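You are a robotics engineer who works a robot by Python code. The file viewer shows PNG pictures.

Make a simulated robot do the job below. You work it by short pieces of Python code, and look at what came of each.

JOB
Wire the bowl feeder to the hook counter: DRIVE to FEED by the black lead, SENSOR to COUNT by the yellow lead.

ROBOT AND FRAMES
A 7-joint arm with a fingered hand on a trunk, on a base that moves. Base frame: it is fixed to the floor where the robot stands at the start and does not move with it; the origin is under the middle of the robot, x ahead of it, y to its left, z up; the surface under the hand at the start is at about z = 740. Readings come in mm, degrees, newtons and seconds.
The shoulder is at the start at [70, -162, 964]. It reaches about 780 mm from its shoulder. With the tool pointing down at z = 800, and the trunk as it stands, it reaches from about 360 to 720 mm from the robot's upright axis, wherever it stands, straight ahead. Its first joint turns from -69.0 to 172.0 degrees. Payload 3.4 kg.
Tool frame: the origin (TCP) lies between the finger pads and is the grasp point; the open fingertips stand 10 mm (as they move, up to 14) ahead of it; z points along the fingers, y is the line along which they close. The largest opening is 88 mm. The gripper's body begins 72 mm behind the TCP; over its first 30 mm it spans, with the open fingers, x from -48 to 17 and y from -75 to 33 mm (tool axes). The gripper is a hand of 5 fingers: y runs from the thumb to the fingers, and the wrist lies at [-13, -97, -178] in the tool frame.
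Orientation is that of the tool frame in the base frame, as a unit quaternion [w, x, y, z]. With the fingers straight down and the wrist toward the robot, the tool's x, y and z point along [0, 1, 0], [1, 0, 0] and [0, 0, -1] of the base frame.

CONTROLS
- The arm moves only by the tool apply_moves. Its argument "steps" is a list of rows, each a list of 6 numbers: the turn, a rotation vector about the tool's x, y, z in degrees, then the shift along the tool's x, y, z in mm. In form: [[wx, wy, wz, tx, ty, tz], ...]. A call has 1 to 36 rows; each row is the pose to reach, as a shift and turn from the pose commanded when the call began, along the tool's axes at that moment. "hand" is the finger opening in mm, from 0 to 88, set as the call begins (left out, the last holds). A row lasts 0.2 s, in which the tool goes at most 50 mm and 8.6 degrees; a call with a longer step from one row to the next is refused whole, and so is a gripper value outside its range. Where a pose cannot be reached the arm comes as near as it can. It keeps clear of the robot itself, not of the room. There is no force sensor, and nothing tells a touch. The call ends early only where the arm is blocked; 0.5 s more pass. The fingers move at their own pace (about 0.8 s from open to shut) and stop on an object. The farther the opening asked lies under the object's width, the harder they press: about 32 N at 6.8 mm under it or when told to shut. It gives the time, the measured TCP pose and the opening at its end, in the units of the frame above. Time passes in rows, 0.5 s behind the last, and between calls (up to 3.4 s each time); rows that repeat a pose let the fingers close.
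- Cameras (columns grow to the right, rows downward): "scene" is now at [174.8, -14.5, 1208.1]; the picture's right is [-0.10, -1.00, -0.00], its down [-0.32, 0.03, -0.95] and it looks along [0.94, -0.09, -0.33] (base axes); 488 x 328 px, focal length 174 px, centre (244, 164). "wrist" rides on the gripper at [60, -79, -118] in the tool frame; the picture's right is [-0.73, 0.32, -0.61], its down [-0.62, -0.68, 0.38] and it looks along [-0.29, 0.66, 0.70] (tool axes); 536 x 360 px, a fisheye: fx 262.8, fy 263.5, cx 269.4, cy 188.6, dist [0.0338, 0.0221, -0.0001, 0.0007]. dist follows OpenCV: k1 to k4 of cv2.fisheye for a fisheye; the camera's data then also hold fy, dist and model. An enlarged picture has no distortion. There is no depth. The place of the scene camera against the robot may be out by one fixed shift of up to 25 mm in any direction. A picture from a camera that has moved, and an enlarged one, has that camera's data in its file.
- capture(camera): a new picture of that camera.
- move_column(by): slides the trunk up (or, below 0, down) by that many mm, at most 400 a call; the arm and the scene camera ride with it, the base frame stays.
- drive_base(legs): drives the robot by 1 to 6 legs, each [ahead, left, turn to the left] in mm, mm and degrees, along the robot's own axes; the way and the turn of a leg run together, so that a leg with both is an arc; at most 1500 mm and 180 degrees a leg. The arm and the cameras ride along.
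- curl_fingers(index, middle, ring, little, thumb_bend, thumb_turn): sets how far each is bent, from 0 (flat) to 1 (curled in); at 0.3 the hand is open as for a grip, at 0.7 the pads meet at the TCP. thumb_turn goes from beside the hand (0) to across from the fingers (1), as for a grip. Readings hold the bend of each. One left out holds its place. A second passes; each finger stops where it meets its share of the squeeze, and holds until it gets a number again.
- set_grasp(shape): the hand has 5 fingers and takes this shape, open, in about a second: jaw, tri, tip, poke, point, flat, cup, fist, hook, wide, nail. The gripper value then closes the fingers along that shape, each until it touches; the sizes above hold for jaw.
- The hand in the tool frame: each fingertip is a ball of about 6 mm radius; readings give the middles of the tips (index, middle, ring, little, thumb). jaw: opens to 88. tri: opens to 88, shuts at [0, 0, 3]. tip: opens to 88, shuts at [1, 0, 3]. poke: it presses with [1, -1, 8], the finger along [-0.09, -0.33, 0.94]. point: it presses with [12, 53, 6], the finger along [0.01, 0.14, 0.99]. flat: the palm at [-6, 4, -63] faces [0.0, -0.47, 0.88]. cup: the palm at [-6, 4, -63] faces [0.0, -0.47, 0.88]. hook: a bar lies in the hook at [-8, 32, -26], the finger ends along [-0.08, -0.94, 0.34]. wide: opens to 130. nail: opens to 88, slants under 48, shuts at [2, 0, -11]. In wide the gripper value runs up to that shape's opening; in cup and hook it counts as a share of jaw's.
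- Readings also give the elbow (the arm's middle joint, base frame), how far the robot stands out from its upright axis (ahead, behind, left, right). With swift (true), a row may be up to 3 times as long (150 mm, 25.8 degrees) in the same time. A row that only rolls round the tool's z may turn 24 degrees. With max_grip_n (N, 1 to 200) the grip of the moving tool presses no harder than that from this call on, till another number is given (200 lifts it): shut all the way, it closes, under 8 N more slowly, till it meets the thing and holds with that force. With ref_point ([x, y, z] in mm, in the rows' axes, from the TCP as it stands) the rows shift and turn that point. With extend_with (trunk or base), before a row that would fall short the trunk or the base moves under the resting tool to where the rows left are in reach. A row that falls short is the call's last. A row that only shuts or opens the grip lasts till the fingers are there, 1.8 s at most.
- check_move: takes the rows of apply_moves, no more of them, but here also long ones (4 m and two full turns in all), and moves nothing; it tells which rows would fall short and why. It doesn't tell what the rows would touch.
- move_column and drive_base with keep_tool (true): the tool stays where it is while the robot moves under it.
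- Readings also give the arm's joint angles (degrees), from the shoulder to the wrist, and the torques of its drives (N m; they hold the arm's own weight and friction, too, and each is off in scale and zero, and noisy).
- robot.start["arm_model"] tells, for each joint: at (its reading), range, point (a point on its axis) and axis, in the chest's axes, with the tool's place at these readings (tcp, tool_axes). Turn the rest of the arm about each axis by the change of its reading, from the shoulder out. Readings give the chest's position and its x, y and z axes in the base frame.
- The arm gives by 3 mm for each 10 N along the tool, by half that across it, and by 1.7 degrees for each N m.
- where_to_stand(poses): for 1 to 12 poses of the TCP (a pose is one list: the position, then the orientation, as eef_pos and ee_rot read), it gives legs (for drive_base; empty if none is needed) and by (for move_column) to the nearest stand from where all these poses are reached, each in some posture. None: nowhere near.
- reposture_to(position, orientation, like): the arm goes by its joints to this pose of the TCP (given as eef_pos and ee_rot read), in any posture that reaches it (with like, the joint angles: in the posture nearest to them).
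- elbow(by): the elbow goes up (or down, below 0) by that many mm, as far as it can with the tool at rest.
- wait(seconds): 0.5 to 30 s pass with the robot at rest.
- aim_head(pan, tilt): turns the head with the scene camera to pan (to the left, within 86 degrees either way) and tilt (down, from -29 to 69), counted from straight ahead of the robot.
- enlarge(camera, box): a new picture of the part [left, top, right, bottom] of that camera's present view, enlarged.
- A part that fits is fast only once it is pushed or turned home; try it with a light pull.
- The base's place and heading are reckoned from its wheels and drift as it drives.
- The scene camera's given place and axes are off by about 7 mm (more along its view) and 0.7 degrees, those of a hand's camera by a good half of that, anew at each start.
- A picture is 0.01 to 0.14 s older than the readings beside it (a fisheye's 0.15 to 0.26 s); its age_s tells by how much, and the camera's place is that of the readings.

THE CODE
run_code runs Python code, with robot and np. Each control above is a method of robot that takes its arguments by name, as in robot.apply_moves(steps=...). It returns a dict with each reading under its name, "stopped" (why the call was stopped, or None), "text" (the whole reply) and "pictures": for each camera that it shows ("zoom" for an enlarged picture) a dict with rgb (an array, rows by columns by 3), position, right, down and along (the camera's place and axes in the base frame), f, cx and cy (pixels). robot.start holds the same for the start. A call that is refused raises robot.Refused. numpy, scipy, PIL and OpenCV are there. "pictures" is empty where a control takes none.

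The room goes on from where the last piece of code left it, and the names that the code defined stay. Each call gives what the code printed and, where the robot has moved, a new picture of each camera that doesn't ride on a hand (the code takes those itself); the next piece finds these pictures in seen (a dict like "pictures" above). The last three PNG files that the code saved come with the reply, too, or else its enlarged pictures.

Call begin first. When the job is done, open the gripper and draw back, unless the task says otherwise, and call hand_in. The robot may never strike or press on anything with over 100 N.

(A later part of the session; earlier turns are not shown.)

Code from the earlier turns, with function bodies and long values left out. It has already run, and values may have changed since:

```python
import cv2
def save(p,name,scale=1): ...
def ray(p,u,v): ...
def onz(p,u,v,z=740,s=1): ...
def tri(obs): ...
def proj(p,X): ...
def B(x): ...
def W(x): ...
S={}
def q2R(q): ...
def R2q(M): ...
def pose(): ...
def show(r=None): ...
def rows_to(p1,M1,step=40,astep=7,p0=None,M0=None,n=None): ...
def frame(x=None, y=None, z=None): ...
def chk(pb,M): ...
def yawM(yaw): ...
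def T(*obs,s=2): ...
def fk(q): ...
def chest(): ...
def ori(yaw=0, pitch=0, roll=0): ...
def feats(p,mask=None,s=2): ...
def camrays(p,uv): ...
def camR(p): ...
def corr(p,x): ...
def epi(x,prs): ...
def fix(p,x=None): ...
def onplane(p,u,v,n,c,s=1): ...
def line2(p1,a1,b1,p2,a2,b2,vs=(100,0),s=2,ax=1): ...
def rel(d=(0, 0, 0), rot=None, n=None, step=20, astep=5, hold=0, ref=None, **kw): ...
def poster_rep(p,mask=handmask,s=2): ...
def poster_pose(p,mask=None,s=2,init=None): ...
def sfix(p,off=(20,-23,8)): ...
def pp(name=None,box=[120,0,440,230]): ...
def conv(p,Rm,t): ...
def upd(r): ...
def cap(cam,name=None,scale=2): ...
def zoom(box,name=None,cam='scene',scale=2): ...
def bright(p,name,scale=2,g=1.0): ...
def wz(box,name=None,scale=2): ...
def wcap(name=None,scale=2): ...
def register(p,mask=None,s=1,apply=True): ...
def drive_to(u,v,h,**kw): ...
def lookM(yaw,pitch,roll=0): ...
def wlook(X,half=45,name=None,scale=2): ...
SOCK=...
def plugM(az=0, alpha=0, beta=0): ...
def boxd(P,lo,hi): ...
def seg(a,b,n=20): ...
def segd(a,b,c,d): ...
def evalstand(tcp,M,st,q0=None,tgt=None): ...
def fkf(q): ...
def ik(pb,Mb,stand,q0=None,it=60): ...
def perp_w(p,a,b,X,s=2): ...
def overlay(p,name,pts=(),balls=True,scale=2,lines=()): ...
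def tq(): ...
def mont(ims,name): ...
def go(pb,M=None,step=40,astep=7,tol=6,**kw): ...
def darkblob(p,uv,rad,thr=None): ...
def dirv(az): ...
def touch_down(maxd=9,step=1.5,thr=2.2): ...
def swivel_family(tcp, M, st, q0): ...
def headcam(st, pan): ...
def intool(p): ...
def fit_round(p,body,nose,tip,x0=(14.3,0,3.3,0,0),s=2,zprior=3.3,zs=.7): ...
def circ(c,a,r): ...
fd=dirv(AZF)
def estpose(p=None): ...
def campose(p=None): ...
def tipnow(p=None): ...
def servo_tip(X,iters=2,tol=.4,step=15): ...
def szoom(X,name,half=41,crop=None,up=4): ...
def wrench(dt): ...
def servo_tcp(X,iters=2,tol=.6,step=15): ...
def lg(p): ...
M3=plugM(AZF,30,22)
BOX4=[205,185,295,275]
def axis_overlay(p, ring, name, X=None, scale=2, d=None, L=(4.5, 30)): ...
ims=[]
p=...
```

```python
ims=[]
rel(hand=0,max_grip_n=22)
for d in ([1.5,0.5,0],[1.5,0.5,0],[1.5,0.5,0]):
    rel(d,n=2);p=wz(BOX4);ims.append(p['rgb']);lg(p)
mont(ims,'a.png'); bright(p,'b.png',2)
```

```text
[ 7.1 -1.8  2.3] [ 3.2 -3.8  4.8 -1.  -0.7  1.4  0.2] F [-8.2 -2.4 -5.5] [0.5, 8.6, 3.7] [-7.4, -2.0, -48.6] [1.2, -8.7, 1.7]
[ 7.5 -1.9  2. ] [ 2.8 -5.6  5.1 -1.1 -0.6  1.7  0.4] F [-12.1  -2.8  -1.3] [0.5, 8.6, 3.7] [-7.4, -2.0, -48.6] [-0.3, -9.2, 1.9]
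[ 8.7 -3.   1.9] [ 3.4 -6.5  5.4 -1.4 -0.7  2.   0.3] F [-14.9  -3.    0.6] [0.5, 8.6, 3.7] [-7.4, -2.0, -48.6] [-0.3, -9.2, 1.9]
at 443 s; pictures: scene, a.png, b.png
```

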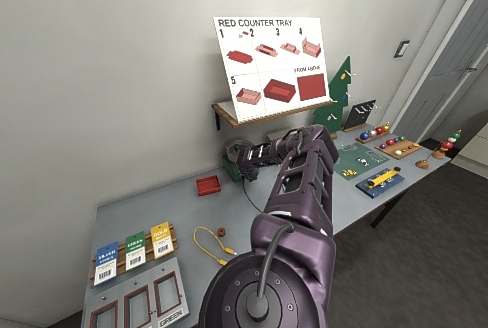

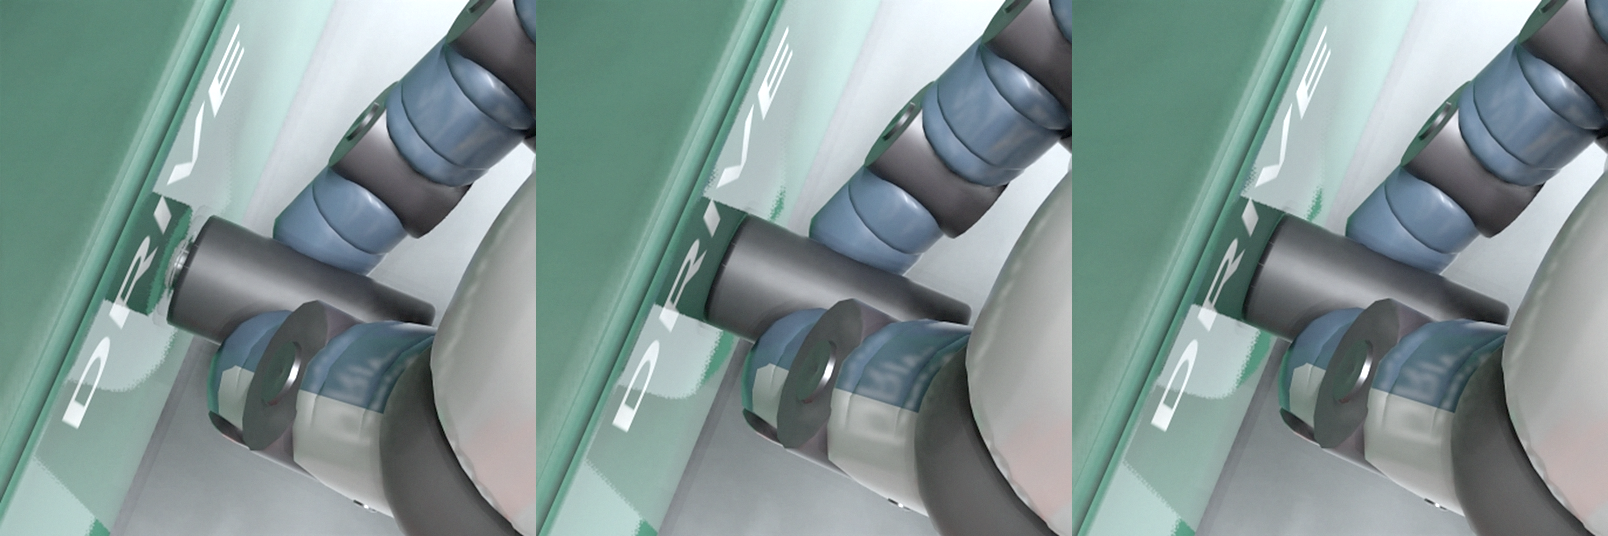

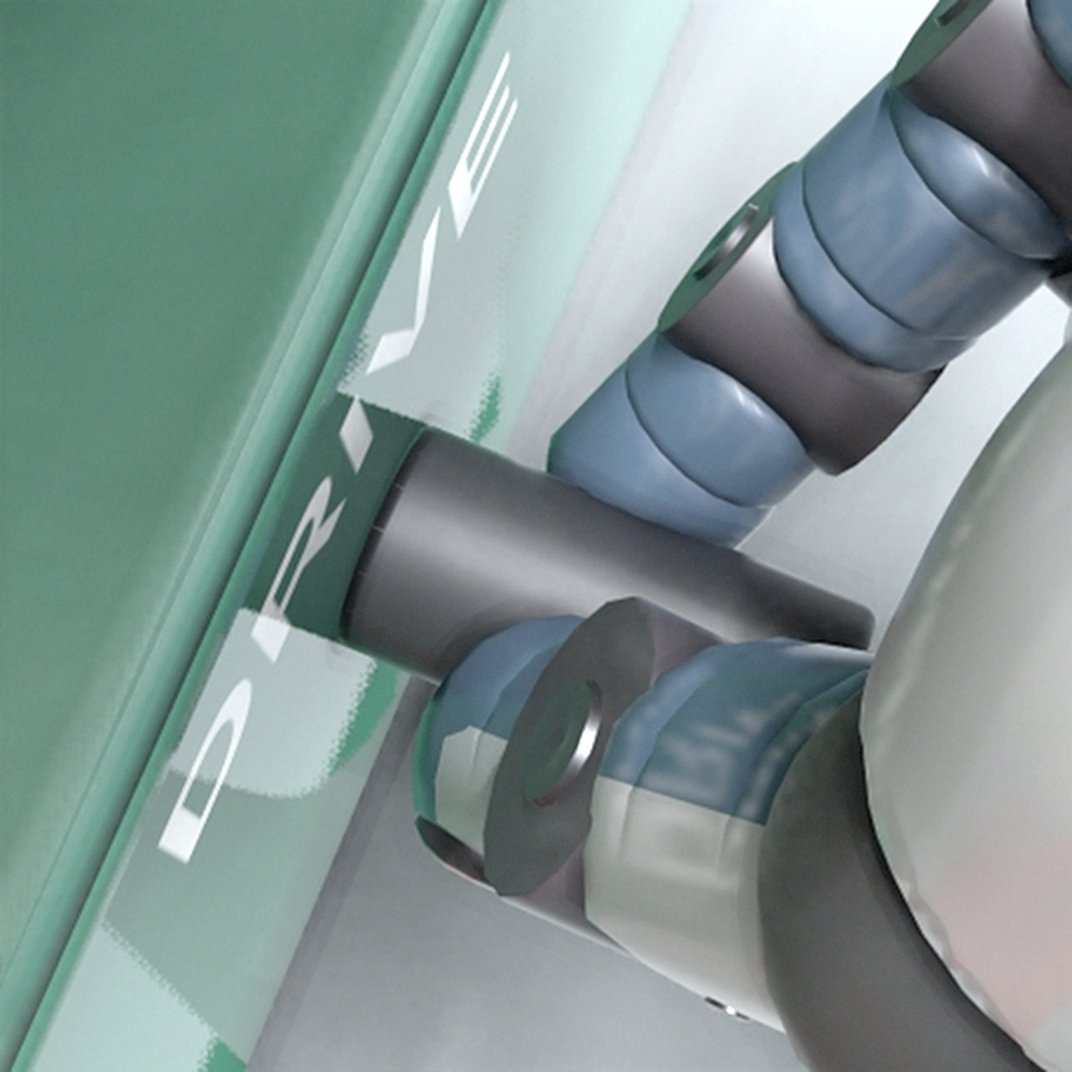

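```python
rel([1,0.2,0],n=1);lg(wz(BOX4))
ims=[]
for d in ([-4,-1,0],[-3,-.7,-.5],[-1.5,0,0],[-1.5,0,0],[-1.5,0,0]):
    rel(d,n=2);p=wz(BOX4);ims.append(p['rgb']);Fw=lg(p)
    if Fw[0]>2.5: break
mont(ims[-3:],'a.png')
```

```text
[ 8.4 -2.7  2.4] [ 4.  -6.4  6.4 -2.1 -1.   2.4  0.4] F [-17.9  -2.3  -0.4] [0.5, 8.6, 3.7] [-7.4, -2.0, -48.6] [-0.3, -9.2, 1.9]
[ 8.3 -3.   2.4] [ 2.5 -3.8  4.5 -1.  -0.6  1.6  0.3] F [-10.8  -2.1  -2. ] [0.5, 8.6, 3.7] [-7.4, -2.0, -48.6] [-0.3, -9.2, 1.9]
[ 7.  -1.7  1.5] [ 1.3 -3.1  2.8  0.6 -0.   1.   0. ] F [-2.8 -3.8 -2.6] [0.5, 8.6, 3.7] [-7.4, -2.0, -48.6] [1.1, -8.8, 2.4]
[ 5.  -2.3  2.1] [ 0.7 -1.9  1.9  0.7  0.1  0.8 -0. ] F [-1.5 -3.1 -1.8] [1.2, 8.0, 4.4] [-7.4, -2.0, -48.6] [1.1, -8.8, 2.4]
[ 5.2 -2.5  2.5] [ 1.  -1.6  1.6  1.2  0.1  0.5 -0. ] F [ 1.8 -3.5 -4.4] [1.2, 8.0, 4.4] [-7.4, -2.0, -48.6] [1.6, -9.1, 2.1]
[ 4.7 -2.3  2.5] [ 0.1 -0.8  0.7  1.6  0.3  0.1 -0.1] F [ 4.9 -3.5 -4.4] [1.2, 8.0, 4.4] [-7.4, -2.0, -48.6] [1.6, -9.1, 2.1]
at 446 s; pictures: scene, a.png
```

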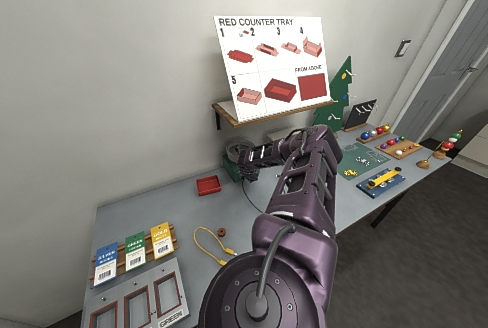

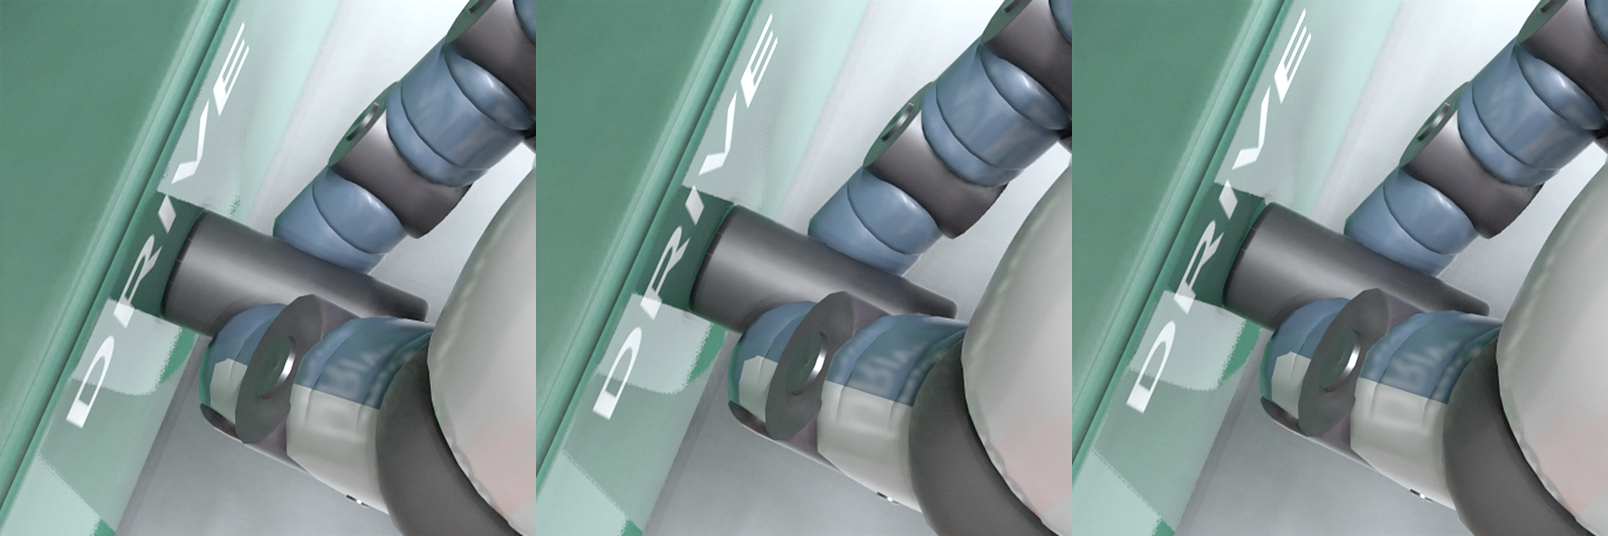

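```python
rel([6,0,0],n=3);lg(wz(BOX4)); rel([-3,0,0],n=1)
rel(hand=24); rel(-30*M3[:,2],n=3)
go([790,235,830],plugM(20,10,12)); upd(robot.wait(seconds=.5))
p=wlook(SOCK['DRIVE']-14*fd,42,'a.png',1.5)
w=wcap('b.png'); show()
```

```text
[ 5.5 -3.   2.2] [ 1.5 -1.9  2.8  0.  -0.3  1.   0.1] F [-3.6 -2.5 -3.7] [1.2, 8.0, 4.4] [-7.4, -2.0, -48.6] [0.5, -10.4, 2.4]
t 452.3 tcp(bench) [787.8 235.8 830.8] x [0.94 0.3  0.17] y [ 0.33 -0.92 -0.21] z [ 0.09  0.26 -0.96] w 23.9 stopped None
  joints [75.4, 112.3, -103.7, 88.9, 66.8, -57.7, 108.9] elbow [ 496.4  225.1 1137.8] robot [187.3 563.8] 45.09 chest z 1119.8999999999999
at 452 s; pictures: scene, a.png, b.png
```

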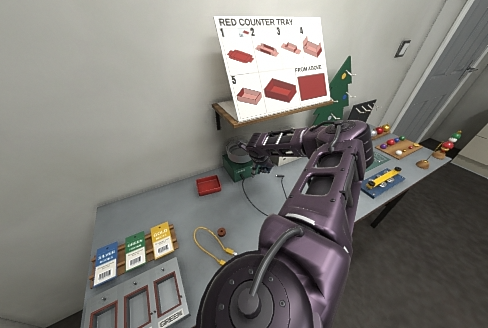

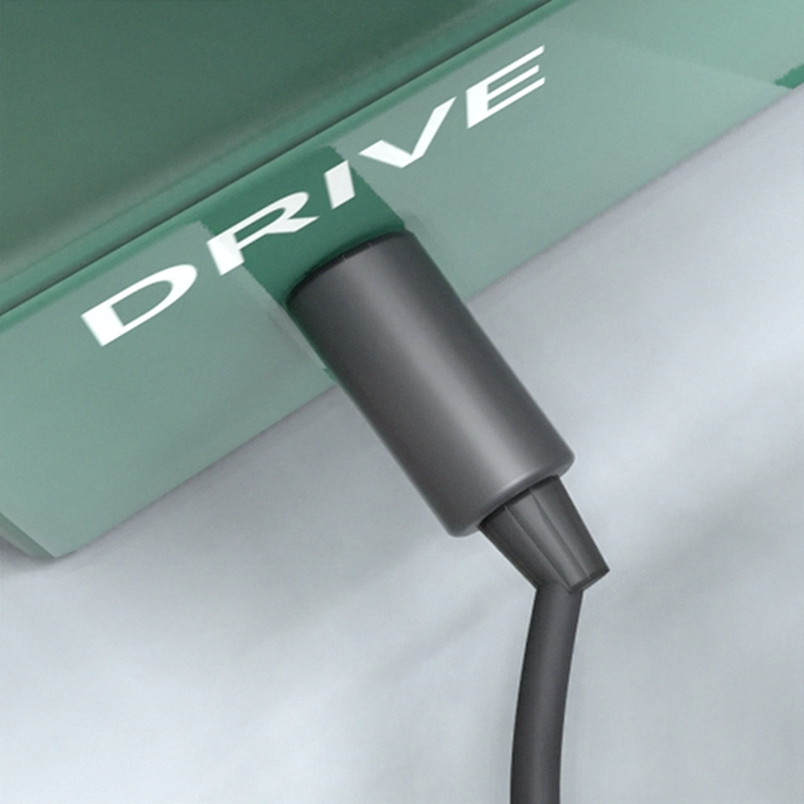

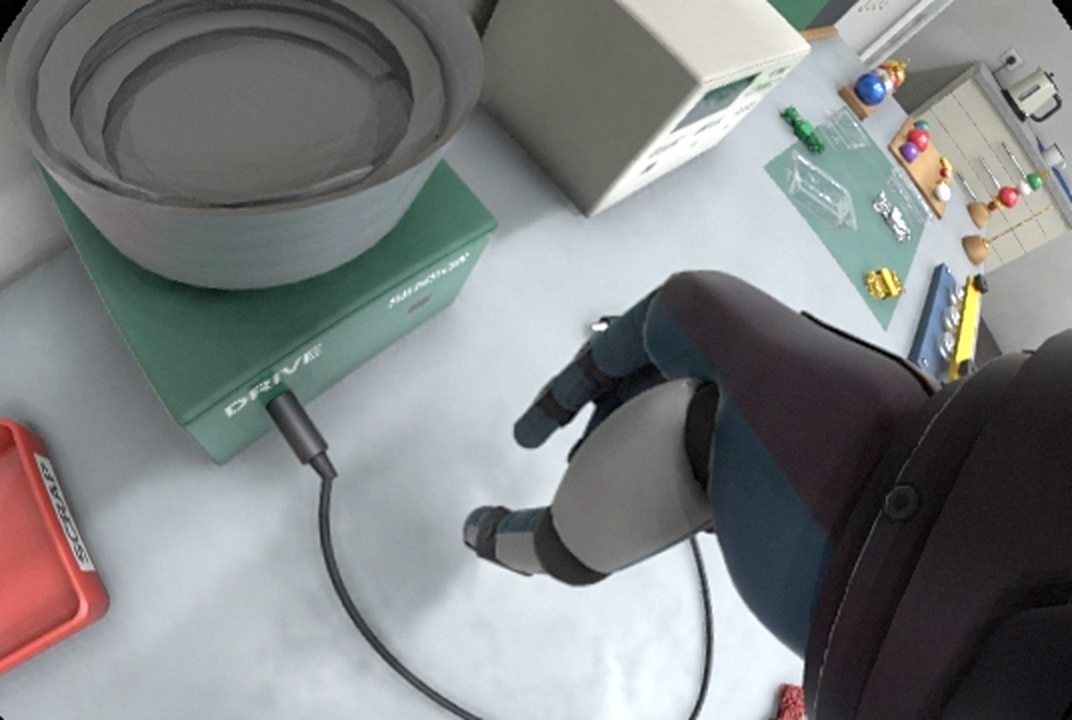

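```python
go([730,240,850],plugM(45,10,10))
drive_to(185,195,45); show()
r=upd(robot.aim_head(pan=-60,tilt=45)); sc=sfix(cap('scene','a.png'))
w=wcap('b.png')
```

```text
t 456.1 tcp(bench) [ 735.7 -126.1  851.8] x [0.71 0.68 0.17] y [ 0.7  -0.69 -0.17] z [ 0.01  0.24 -0.97] w 23.9 stopped None
  joints [74.5, 126.8, -104.0, 105.3, 61.8, -46.9, 89.5] elbow [ 433.  -168.6 1159.3] robot [190.5 188.6] 45.79 chest z 1122.9999999999998
at 458 s; pictures: scene, a.png, b.png
```

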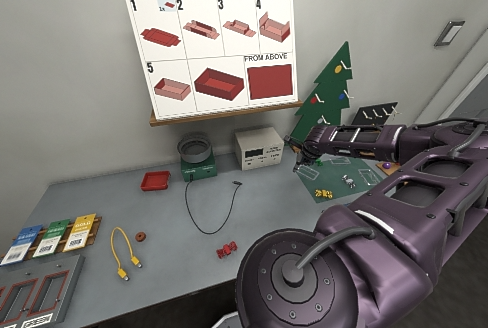

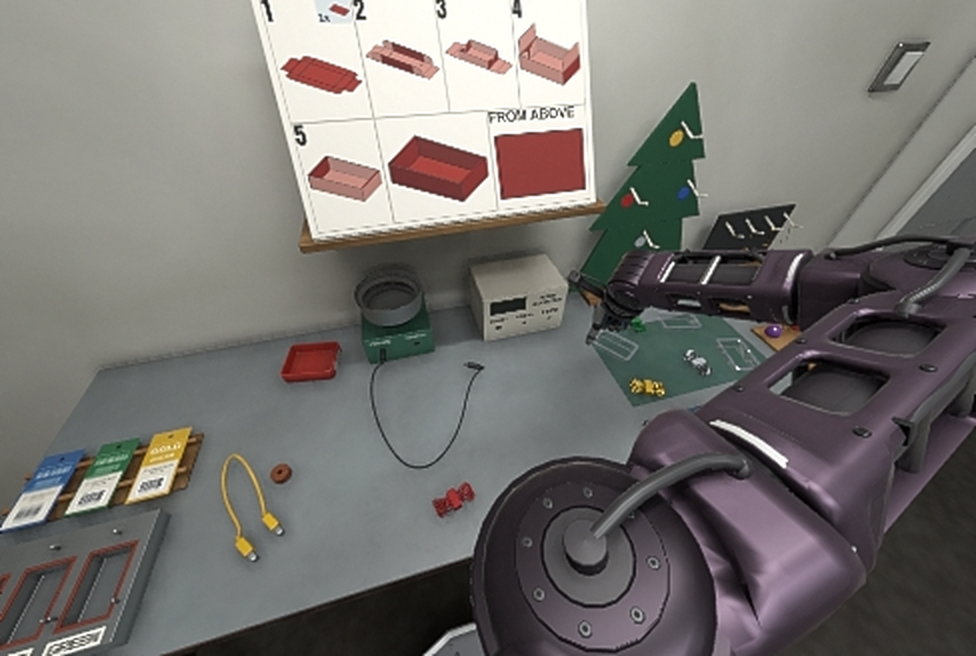

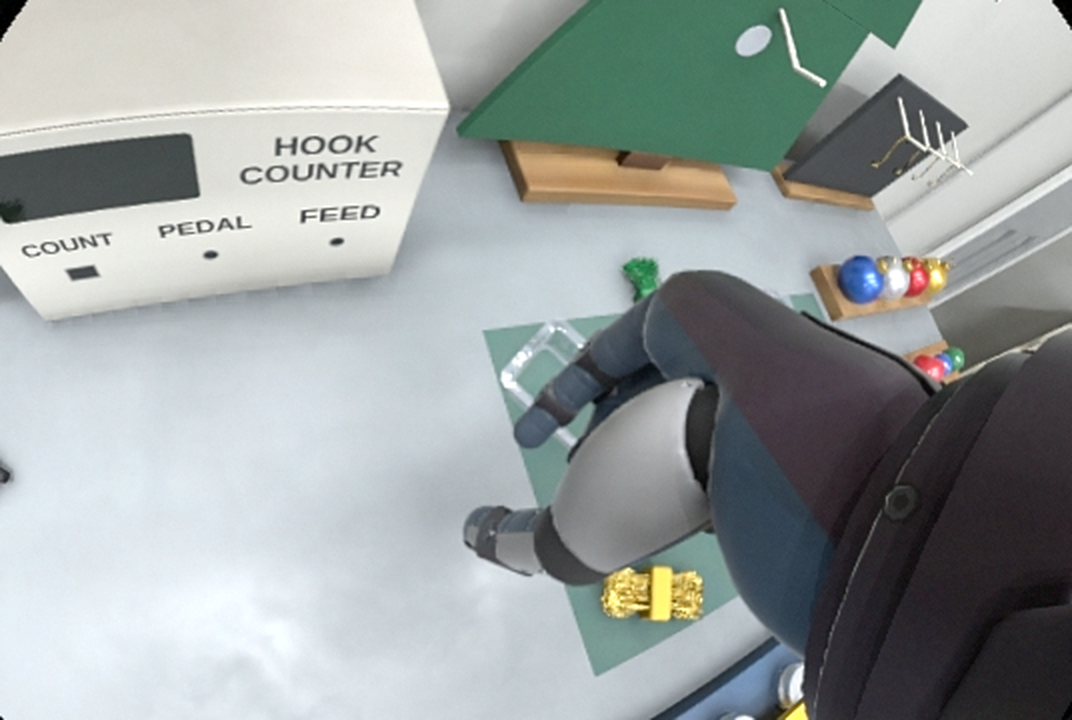

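```python
obsF=[];ims=[]
pF=onz(w,336,241,781,2);pC=onz(w,82,273,781,2);print(pF,pC)
obsF.append(wlook((pF+pC)/2,80))
for pb,az,al,be in [([765,-30,800],25,15,10),([770,-120,800],10,25,20)]:
    go(pb,plugM(az,al,be)); upd(robot.wait(seconds=.5)); show()
    obsF.append(wlook((pF+pC)/2+[0,-10,0],85))
uvF=[darkblob(p,proj(p,pF),22)[0] for p in obsF];uvC=[darkblob(p,proj(p,pC),35)[0] for p in obsF]
F_,e=tri([(p,*uv) for p,uv in zip(obsF,uvF)]);print('FEED',F_,e,[onz(p,*uv,781) for p,uv in zip(obsF,uvF)])
C_,e=tri([(p,*uv) for p,uv in zip(obsF,uvC)]);print('COUNT',C_,e,[onz(p,*uv,781) for p,uv in zip(obsF,uvC)])
ims=[]
for p,a,b in zip(obsF,uvF,uvC):
    im=p['rgb'].copy()
    for uv in(a,b):cv2.drawMarker(im,tuple(np.round(uv).astype(int).tolist()),(255,0,0),cv2.MARKER_CROSS,10,1)
    ims.append(im)
mont(ims,'a.png')
print('K2',onz(sc,473,366,747,2))
```

```text
[ 869.9 -100.4  781. ] [866.4  18.  781. ]
t 459.8 tcp(bench) [766.3 -30.5 800.5] x [0.89 0.37 0.26] y [ 0.42 -0.89 -0.18] z [ 0.17  0.27 -0.95] w 23.9 stopped None
  joints [82.2, 109.4, -114.7, 109.4, 46.4, -62.6, 136.1] elbow [ 511.8 -138.2 1119.5] robot [190.3 188.6] 45.79 chest z 1122.9999999999998
t 461.7 tcp(bench) [ 768.2 -120.2  799.3] x [0.92 0.02 0.39] y [ 0.16 -0.93 -0.34] z [ 0.36  0.37 -0.85] w 23.9 stopped None
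  joints [84.1, 119.6, -116.5, 99.0, 55.4, -48.2, 137.3] elbow [ 462.6 -165.1 1117.6] robot [190.3 188.6] 45.79 chest z 1118.2999999999997
FEED [ 868.9 -101.7  781.5] [1.1, 0.7, 1.0] [array([ 869.6, -100.7,  781. ]), array([ 868.4, -102.1,  781. ]), array([ 869.7, -102.7,  781. ])]
COUNT [866.4  17.5 781.1] [0.6, 0.5, 0.6] [array([866.6,  18.1, 781. ]), array([865.9,  17.2, 781. ]), array([867. ,  17.3, 781. ])]
K2 [809.7 114.3 747. ]
at 462 s; pictures: scene, a.png
```

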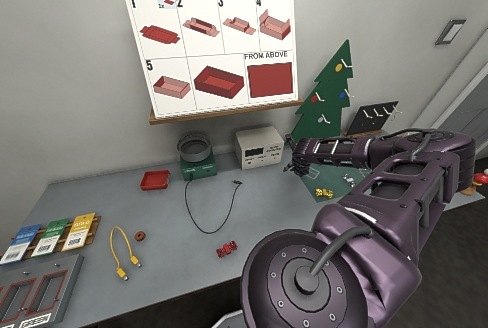

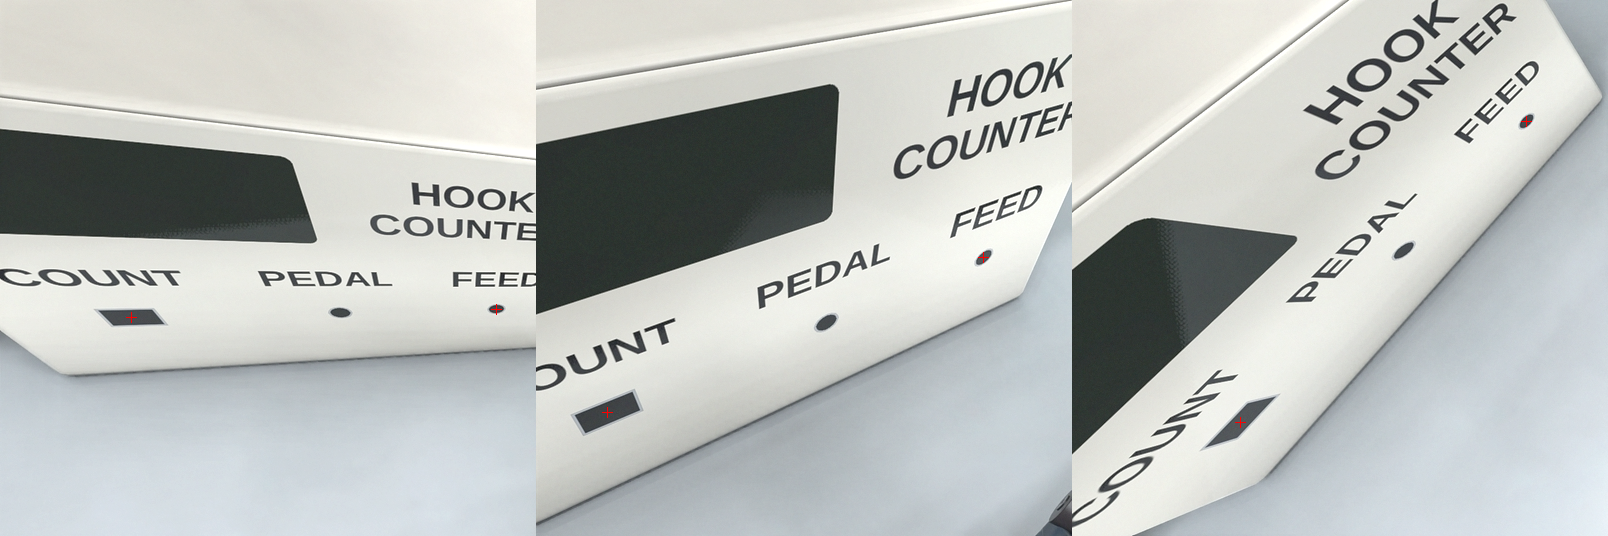

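```python
SOCK['FEED']=np.array([869.2,-101.8,781.]);SOCK['COUNT']=np.array([866.5,17.5,781.]);AZC=1.3
st=(190,189,45.8,S['chest position'][2])
for al in (15,25):
    q,e,pts,m=ik([785,118,751],plugM(72,al,3),st);print(al,q.round(0),round(e,1),round(m),pts[3].round(0),pts[5].round(0))
go([760,0,830],plugM(45,20,10))
go([770,80,800],plugM(70,22,3)); upd(robot.wait(seconds=.5)); show()
kA=wlook([785,120,747],65,'a.png')
```

```text
15 [  69.   91. -112.  107.   24.  -45.  127.] 0.0 35 [ 586.  -77. 1102.] [683.  90. 924.]
25 [  69.   93. -117.  107.    9.  -35.  145.] 0.0 27 [ 577.  -87. 1104.] [674.  63. 912.]
t 465.0 tcp(bench) [770.4  80.8 799.3] x [0.34 0.86 0.38] y [ 0.94 -0.34 -0.05] z [ 0.08  0.37 -0.92] w 23.9 stopped None
  joints [77.9, 106.2, -115.4, 115.9, 24.6, -40.1, 123.1] elbow [ 526.5 -128.3 1121.2] robot [190.3 188.6] 45.79 chest z 1118.2999999999997
at 465 s; pictures: scene, a.png
```

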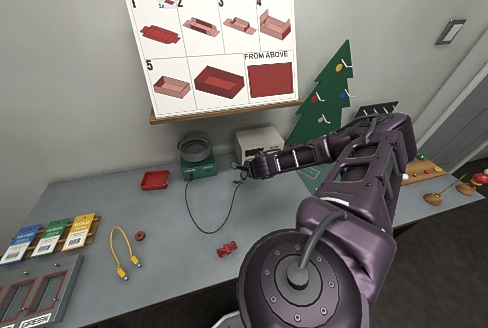

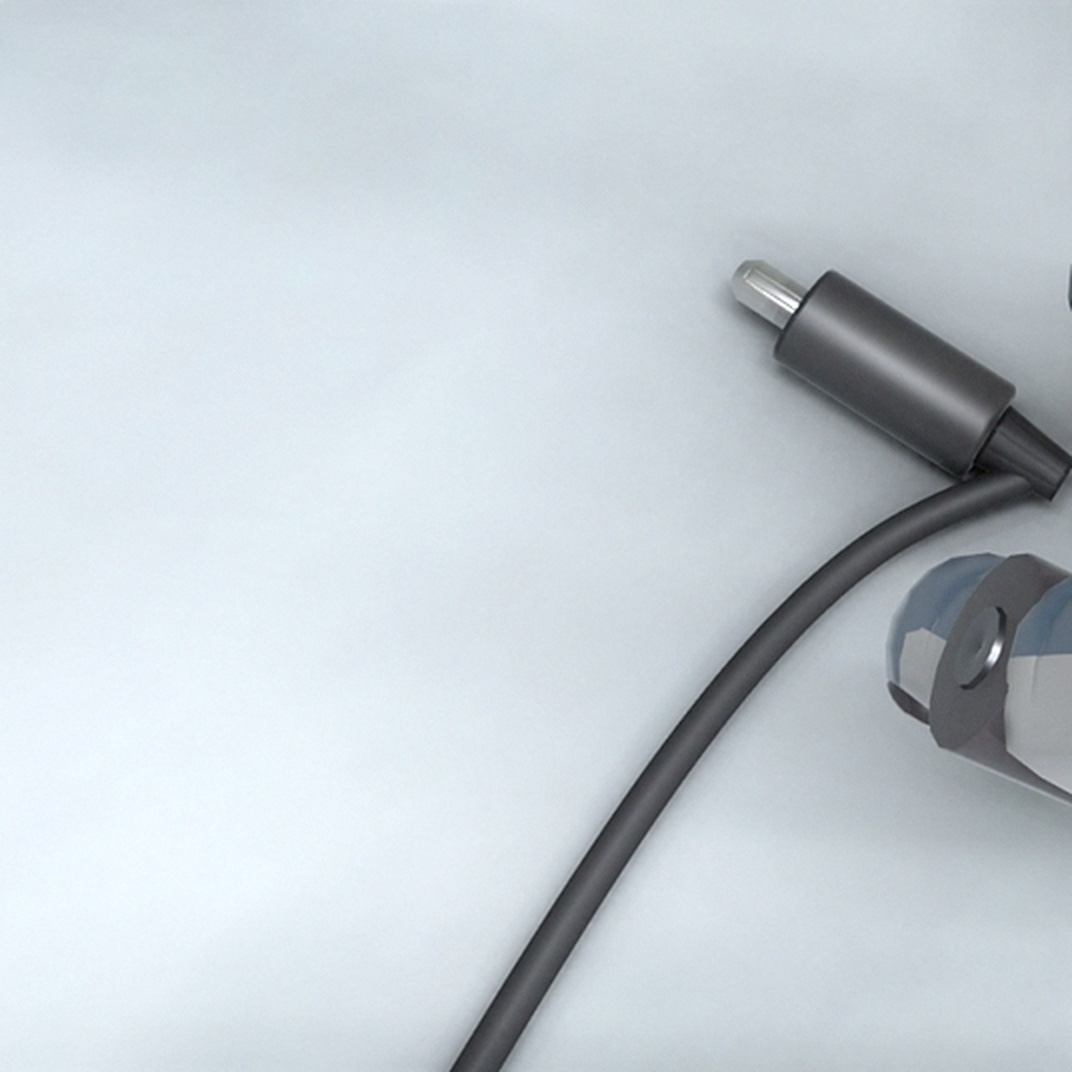

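```python
tt=onz(kA,738,272,747,2);ff=onz(kA,803,315,747,2);rr=onz(kA,990,438,747,2);az=np.degrees(np.arctan2(*(tt-rr)[[1,0]]));print(tt,ff,rr,az,np.linalg.norm(ff-rr))
ax=dirv(az);ay=np.array([ax[1],-ax[0],0])
for u,v in [(1020,480),(960,497),(900,528),(850,562),(790,620),(720,700)]:
    X=onz(kA,u,v,744,2)-ff;print(round(X@ax,1),round(X@ay,1))
```

```text
[813.2 109.5 747. ] [808.9 101.4 747. ] [796.6  78.4 747. ] 61.86982849949076 26.06809229281645
-31.5 -0.9
-26.9 -6.7
-23.3 -13.7
-20.9 -20.2
-19.2 -29.1
-18.1 -40.0
at 465 s; pictures: none, as the robot has not moved
```

```python
Mp=plugM(az,22,3);g=ff-11.5*ax-Mp@[0.4,0,2.9]
go([g[0],g[1],772],Mp,step=20,hand=20)
servo_tcp(np.array([g[0],g[1],756]),2); upd(robot.wait(seconds=.5))
p=wz(BOX4);overlay(intool(p),'a.png',scale=2)
t,M=campose(p);print(M.T@(ff-t))
```

```text
tcp [802.6  89.7 756.2] err [-0.3 -0.2  0.2] q [77.6, 94.3, -121.6, 105.9, 19.6, -43.0, 139.9]
[ 9.4  0.5 13.6]
at 468 s; pictures: scene, a.png
```

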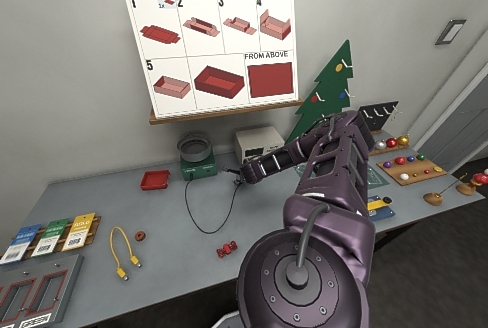

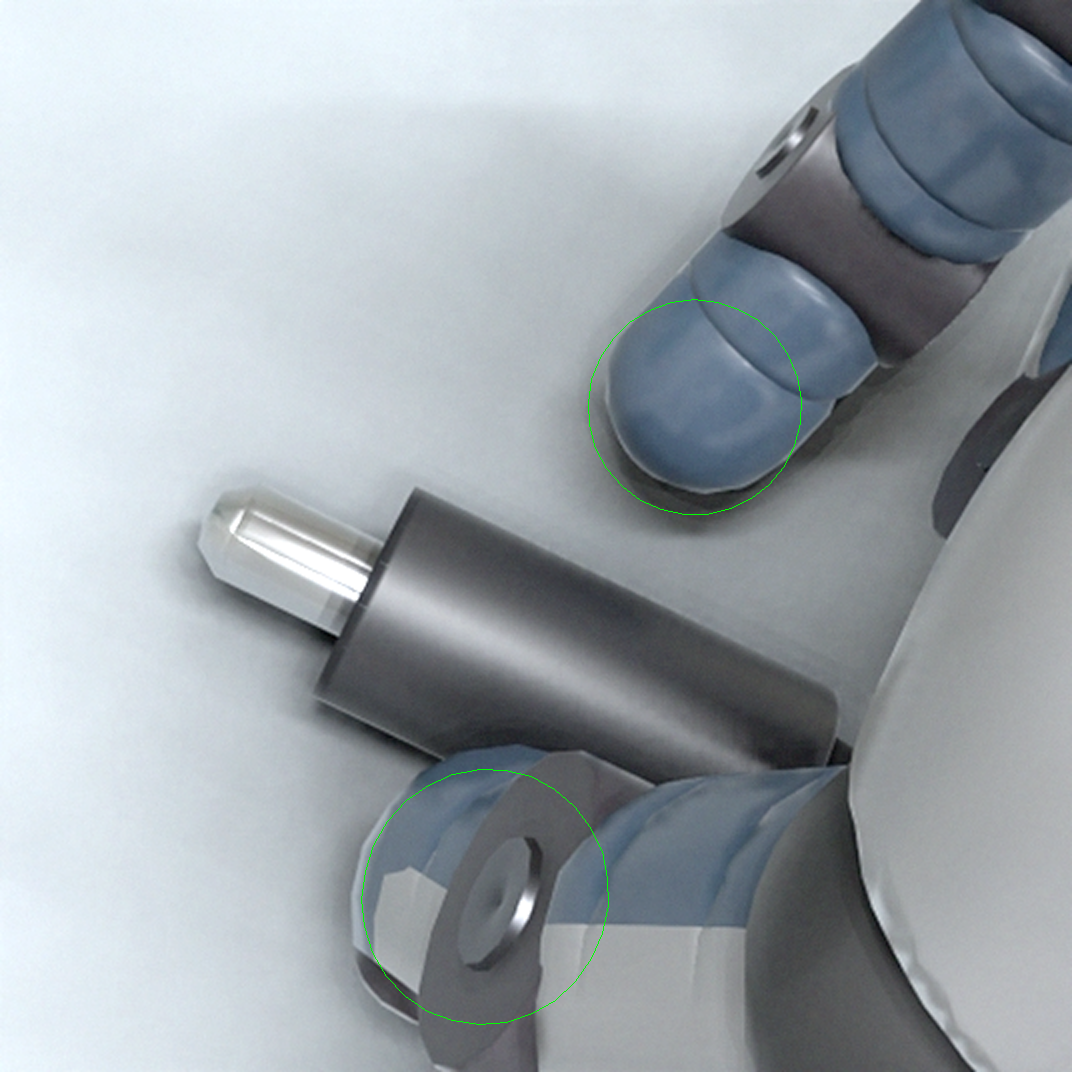

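```python
rel((0,0,-3),n=1); print(touch_down())
upd(robot.wait(seconds=.5));p0_=wz(BOX4)
rel(hand=0,max_grip_n=8,hold=3); upd(robot.wait(seconds=.5)); print(S['fingertips'])
kD=wz(BOX4);print(campose(kD)[0])
rel((0,0,30),n=6); upd(robot.wait(seconds=.5)); show(); print(S['fingertips'])
kE=wz(BOX4);mont([p0_['rgb'],kD['rgb'],kE['rgb']],'a.png');overlay(intool(kE),'b.png',scale=2)
```

```text
z 751.9 dtq [-0.2  0.1 -0.4 -0.3 -0.   0.   0.2]
  z 751.1 dtq [-0.2  1.2 -0.2  0.6  0.2  0.1  0. ]
  z 750.9 dtq [-1.3  0.2 -2.2  0.1  0.3  0.1  0. ]
True
[[1.6, 8.1, 3.8], [-6.2, -1.7, -49.1], [-20.2, -5.1, -55.0], [-31.3, -5.9, -57.2], [-0.3, -11.6, 2.1]]
[803.2  89.2 750.3]
t 474.1 tcp(bench) [801.8  88.6 777.9] x [0.45 0.81 0.37] y [ 0.88 -0.47 -0.05] z [ 0.13  0.35 -0.93] w 7.5 stopped None
  joints [78.0, 97.6, -117.3, 108.6, 24.9, -44.6, 132.7] elbow [ 563.1 -104.3 1107.2] robot [190.3 188.6] 45.79 chest z 1117.4999999999998
[[0.8, 9.0, 4.5], [-6.8, -3.4, -45.4], [-21.4, -3.9, -53.3], [-31.2, -6.0, -57.3], [-0.3, -11.6, 2.1]]
at 474 s; pictures: scene, a.png, b.png
```

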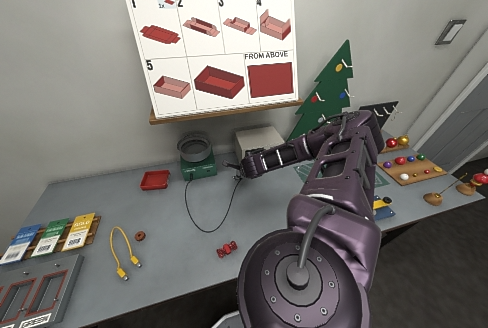

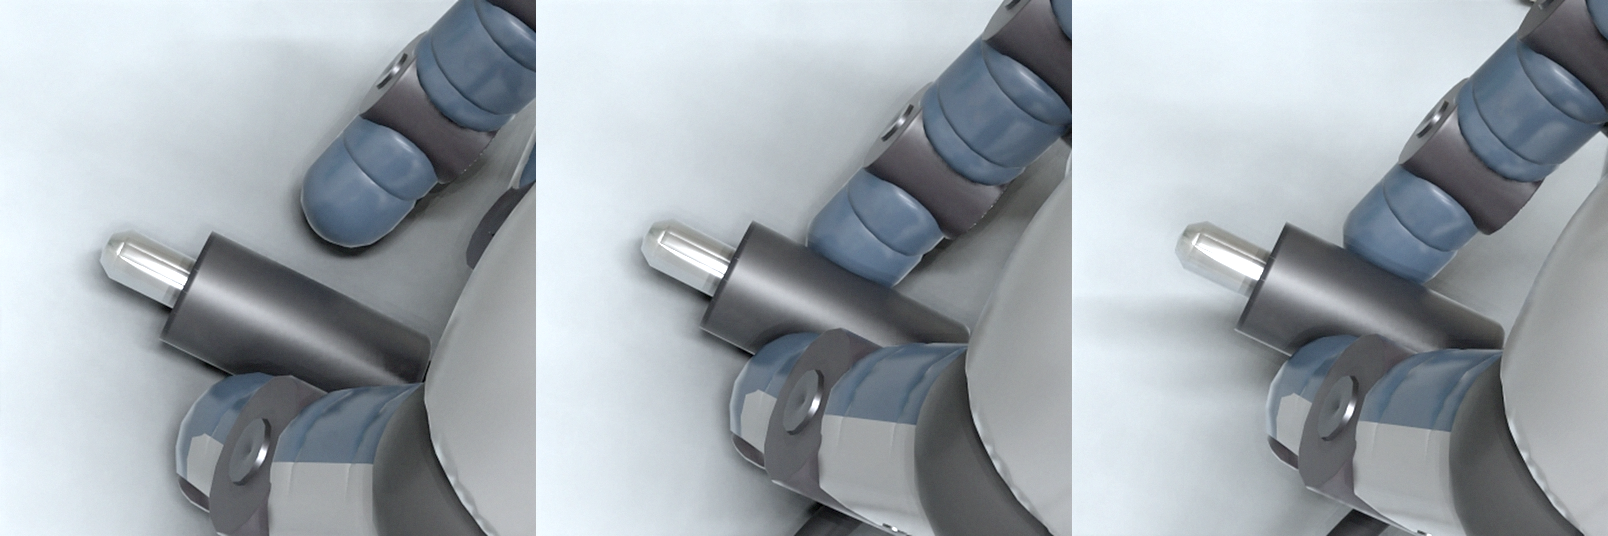

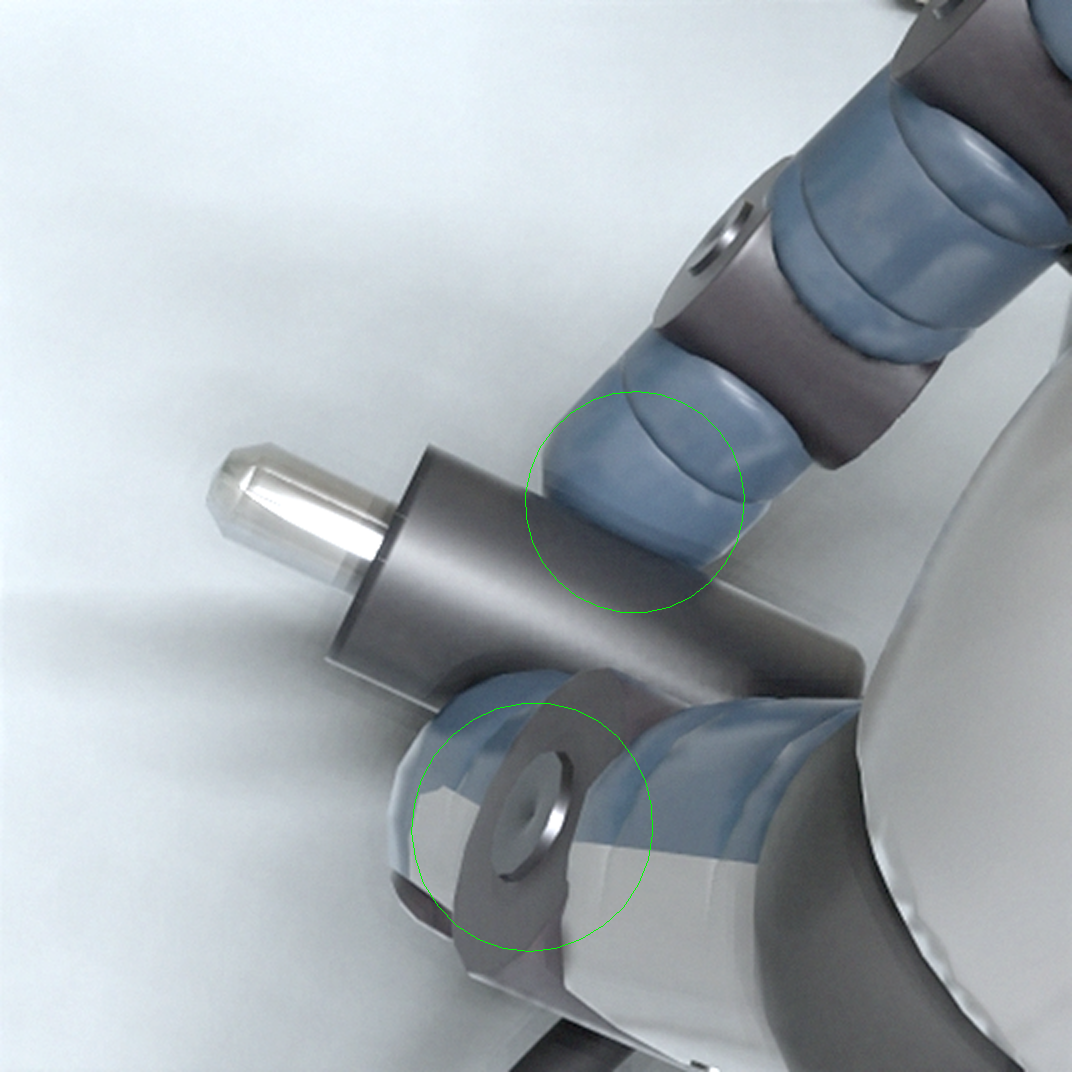

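```python
def tool_pt(p,uv,up,h,s=2):
    # point on the pixel's ray (tool frame) whose height along `up` (tool frame) is h
    o,d=ray(intool(p),(uv[0]+.5)/s-.5,(uv[1]+.5)/s-.5);return o+d*(h-o@up)/(d@up)
up=Mp.T@[0,0,1]
TIP=tool_pt(kE,(213,477),up,-3.5);FR=tool_pt(kE,(378,553),up,-3.5);e1=tool_pt(kE,(430,445),up,-3.5);e2=tool_pt(kE,(852,645),up,-3.5)
pa=(e1-e2)/np.linalg.norm(e1-e2);print(TIP,FR,np.linalg.norm(TIP-FR),(Mp@pa).round(3),np.degrees(np.arctan2(*(Mp@pa)[[1,0]]))-az, np.degrees(np.arctan2(*(Mp@(TIP-FR))[[1,0]]))-az)
fc_=dirv(AZC);Mi=plugM(AZC,22,15)
go([790,0,785],plugM(35,22,8),step=20,astep=4)
go(SOCK['FEED']-45*fc_-Mi@TIP,Mi,step=20,astep=4)
kF=wz(BOX4);mont([kE['rgb'],kF['rgb']],'a.png')
servo_tip(SOCK['FEED']-12*fc_,2); upd(robot.wait(seconds=.5))
BOX5=[175,165,285,275]
p=wz(BOX5);overlay(p,'b.png',[SOCK['FEED'],tipnow(p)],balls=False,lines=[[SOCK['FEED']-45*fc_,SOCK['FEED']],circ(SOCK['FEED']-21.5*fc_,fc_,6)])
```

```text
[20.1 -1.2 12. ] [11.3 -0.9  8.4] 9.510733440684396 [ 0.5  0.9 -0. ] 0.8802134043840439 1.493941637665749
tip [ 856.9 -100.9  780.3] err [-0.3  1.2 -0.7] reading [ 855.7 -100.3  780. ] x [0.93, -0.076, 0.361] q [80.6, 102.9, -114.9, 84.5, 60.5, -54.4, 144.4]
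at 480 s; pictures: scene, a.png, b.png
```

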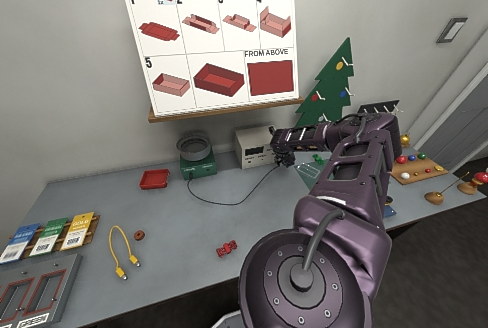

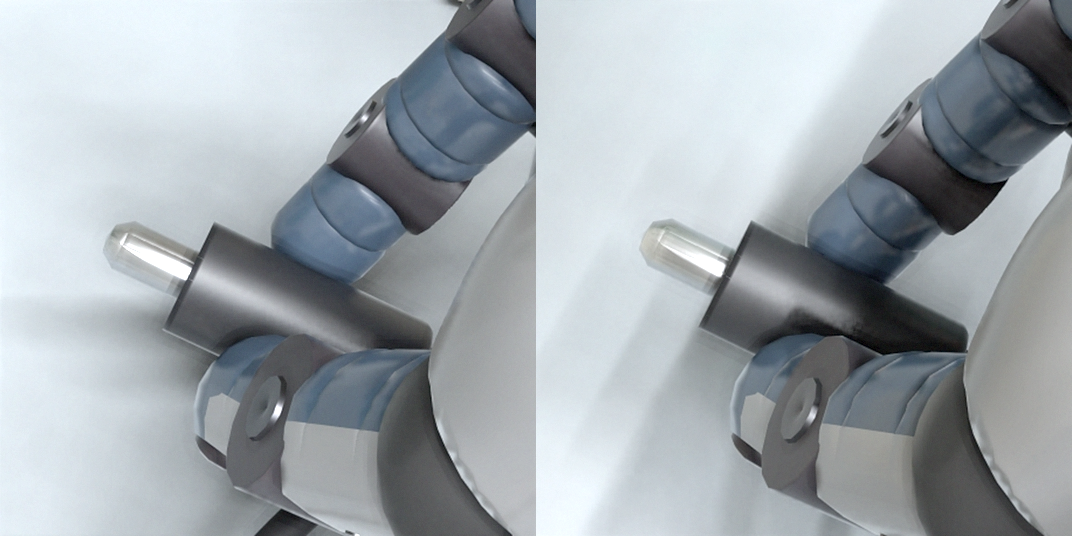

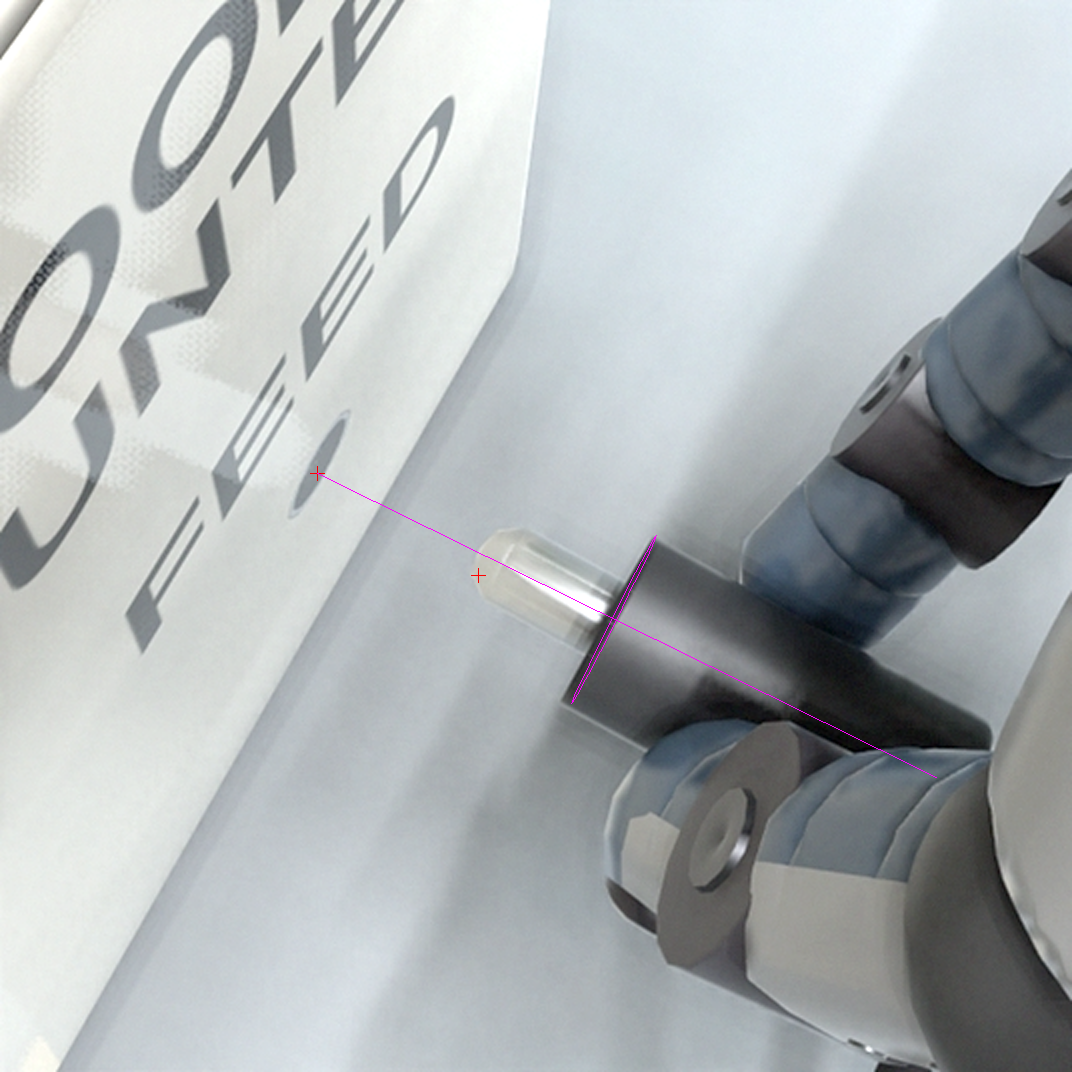

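```python
t0=tq();u0=campose(p)[0]
def axis_overlay(p,ring,name,X,d,L=(4.5,30),scale=2):
    c=onz(p,ring[0],ring[1],X[2],2)
    overlay(p,name,[c],balls=False,scale=scale,lines=[[c-40*d,c]]+[circ(c-l*d,d,6) for l in L]);return c
rel([9,-.7,.8],n=3);upd(robot.wait(seconds=.5));p=wz(BOX4);lg(p);print(tipnow(p)-SOCK['FEED'],pose()[0]+pose()[1]@TIP-SOCK['FEED'])
overlay(p,'b.png',[SOCK['FEED'],tipnow(p)],balls=False,lines=[[SOCK['FEED']-45*fc_,SOCK['FEED']],circ(SOCK['FEED']-12.5*fc_,fc_,6)])
```

```text
[ 8.5 -0.8  1.3] [-0.1  0.5 -0.1 -0.2 -0.  -0.1 -0. ] F [ 0.2  0.4 -0.3] [0.8, 9.0, 4.5] [-6.8, -3.4, -45.4] [0.5, -11.4, 1.1]
[-3.8  0.1  0.5] [-4.6  2.2 -0.1]
at 482 s; pictures: scene, b.png
```

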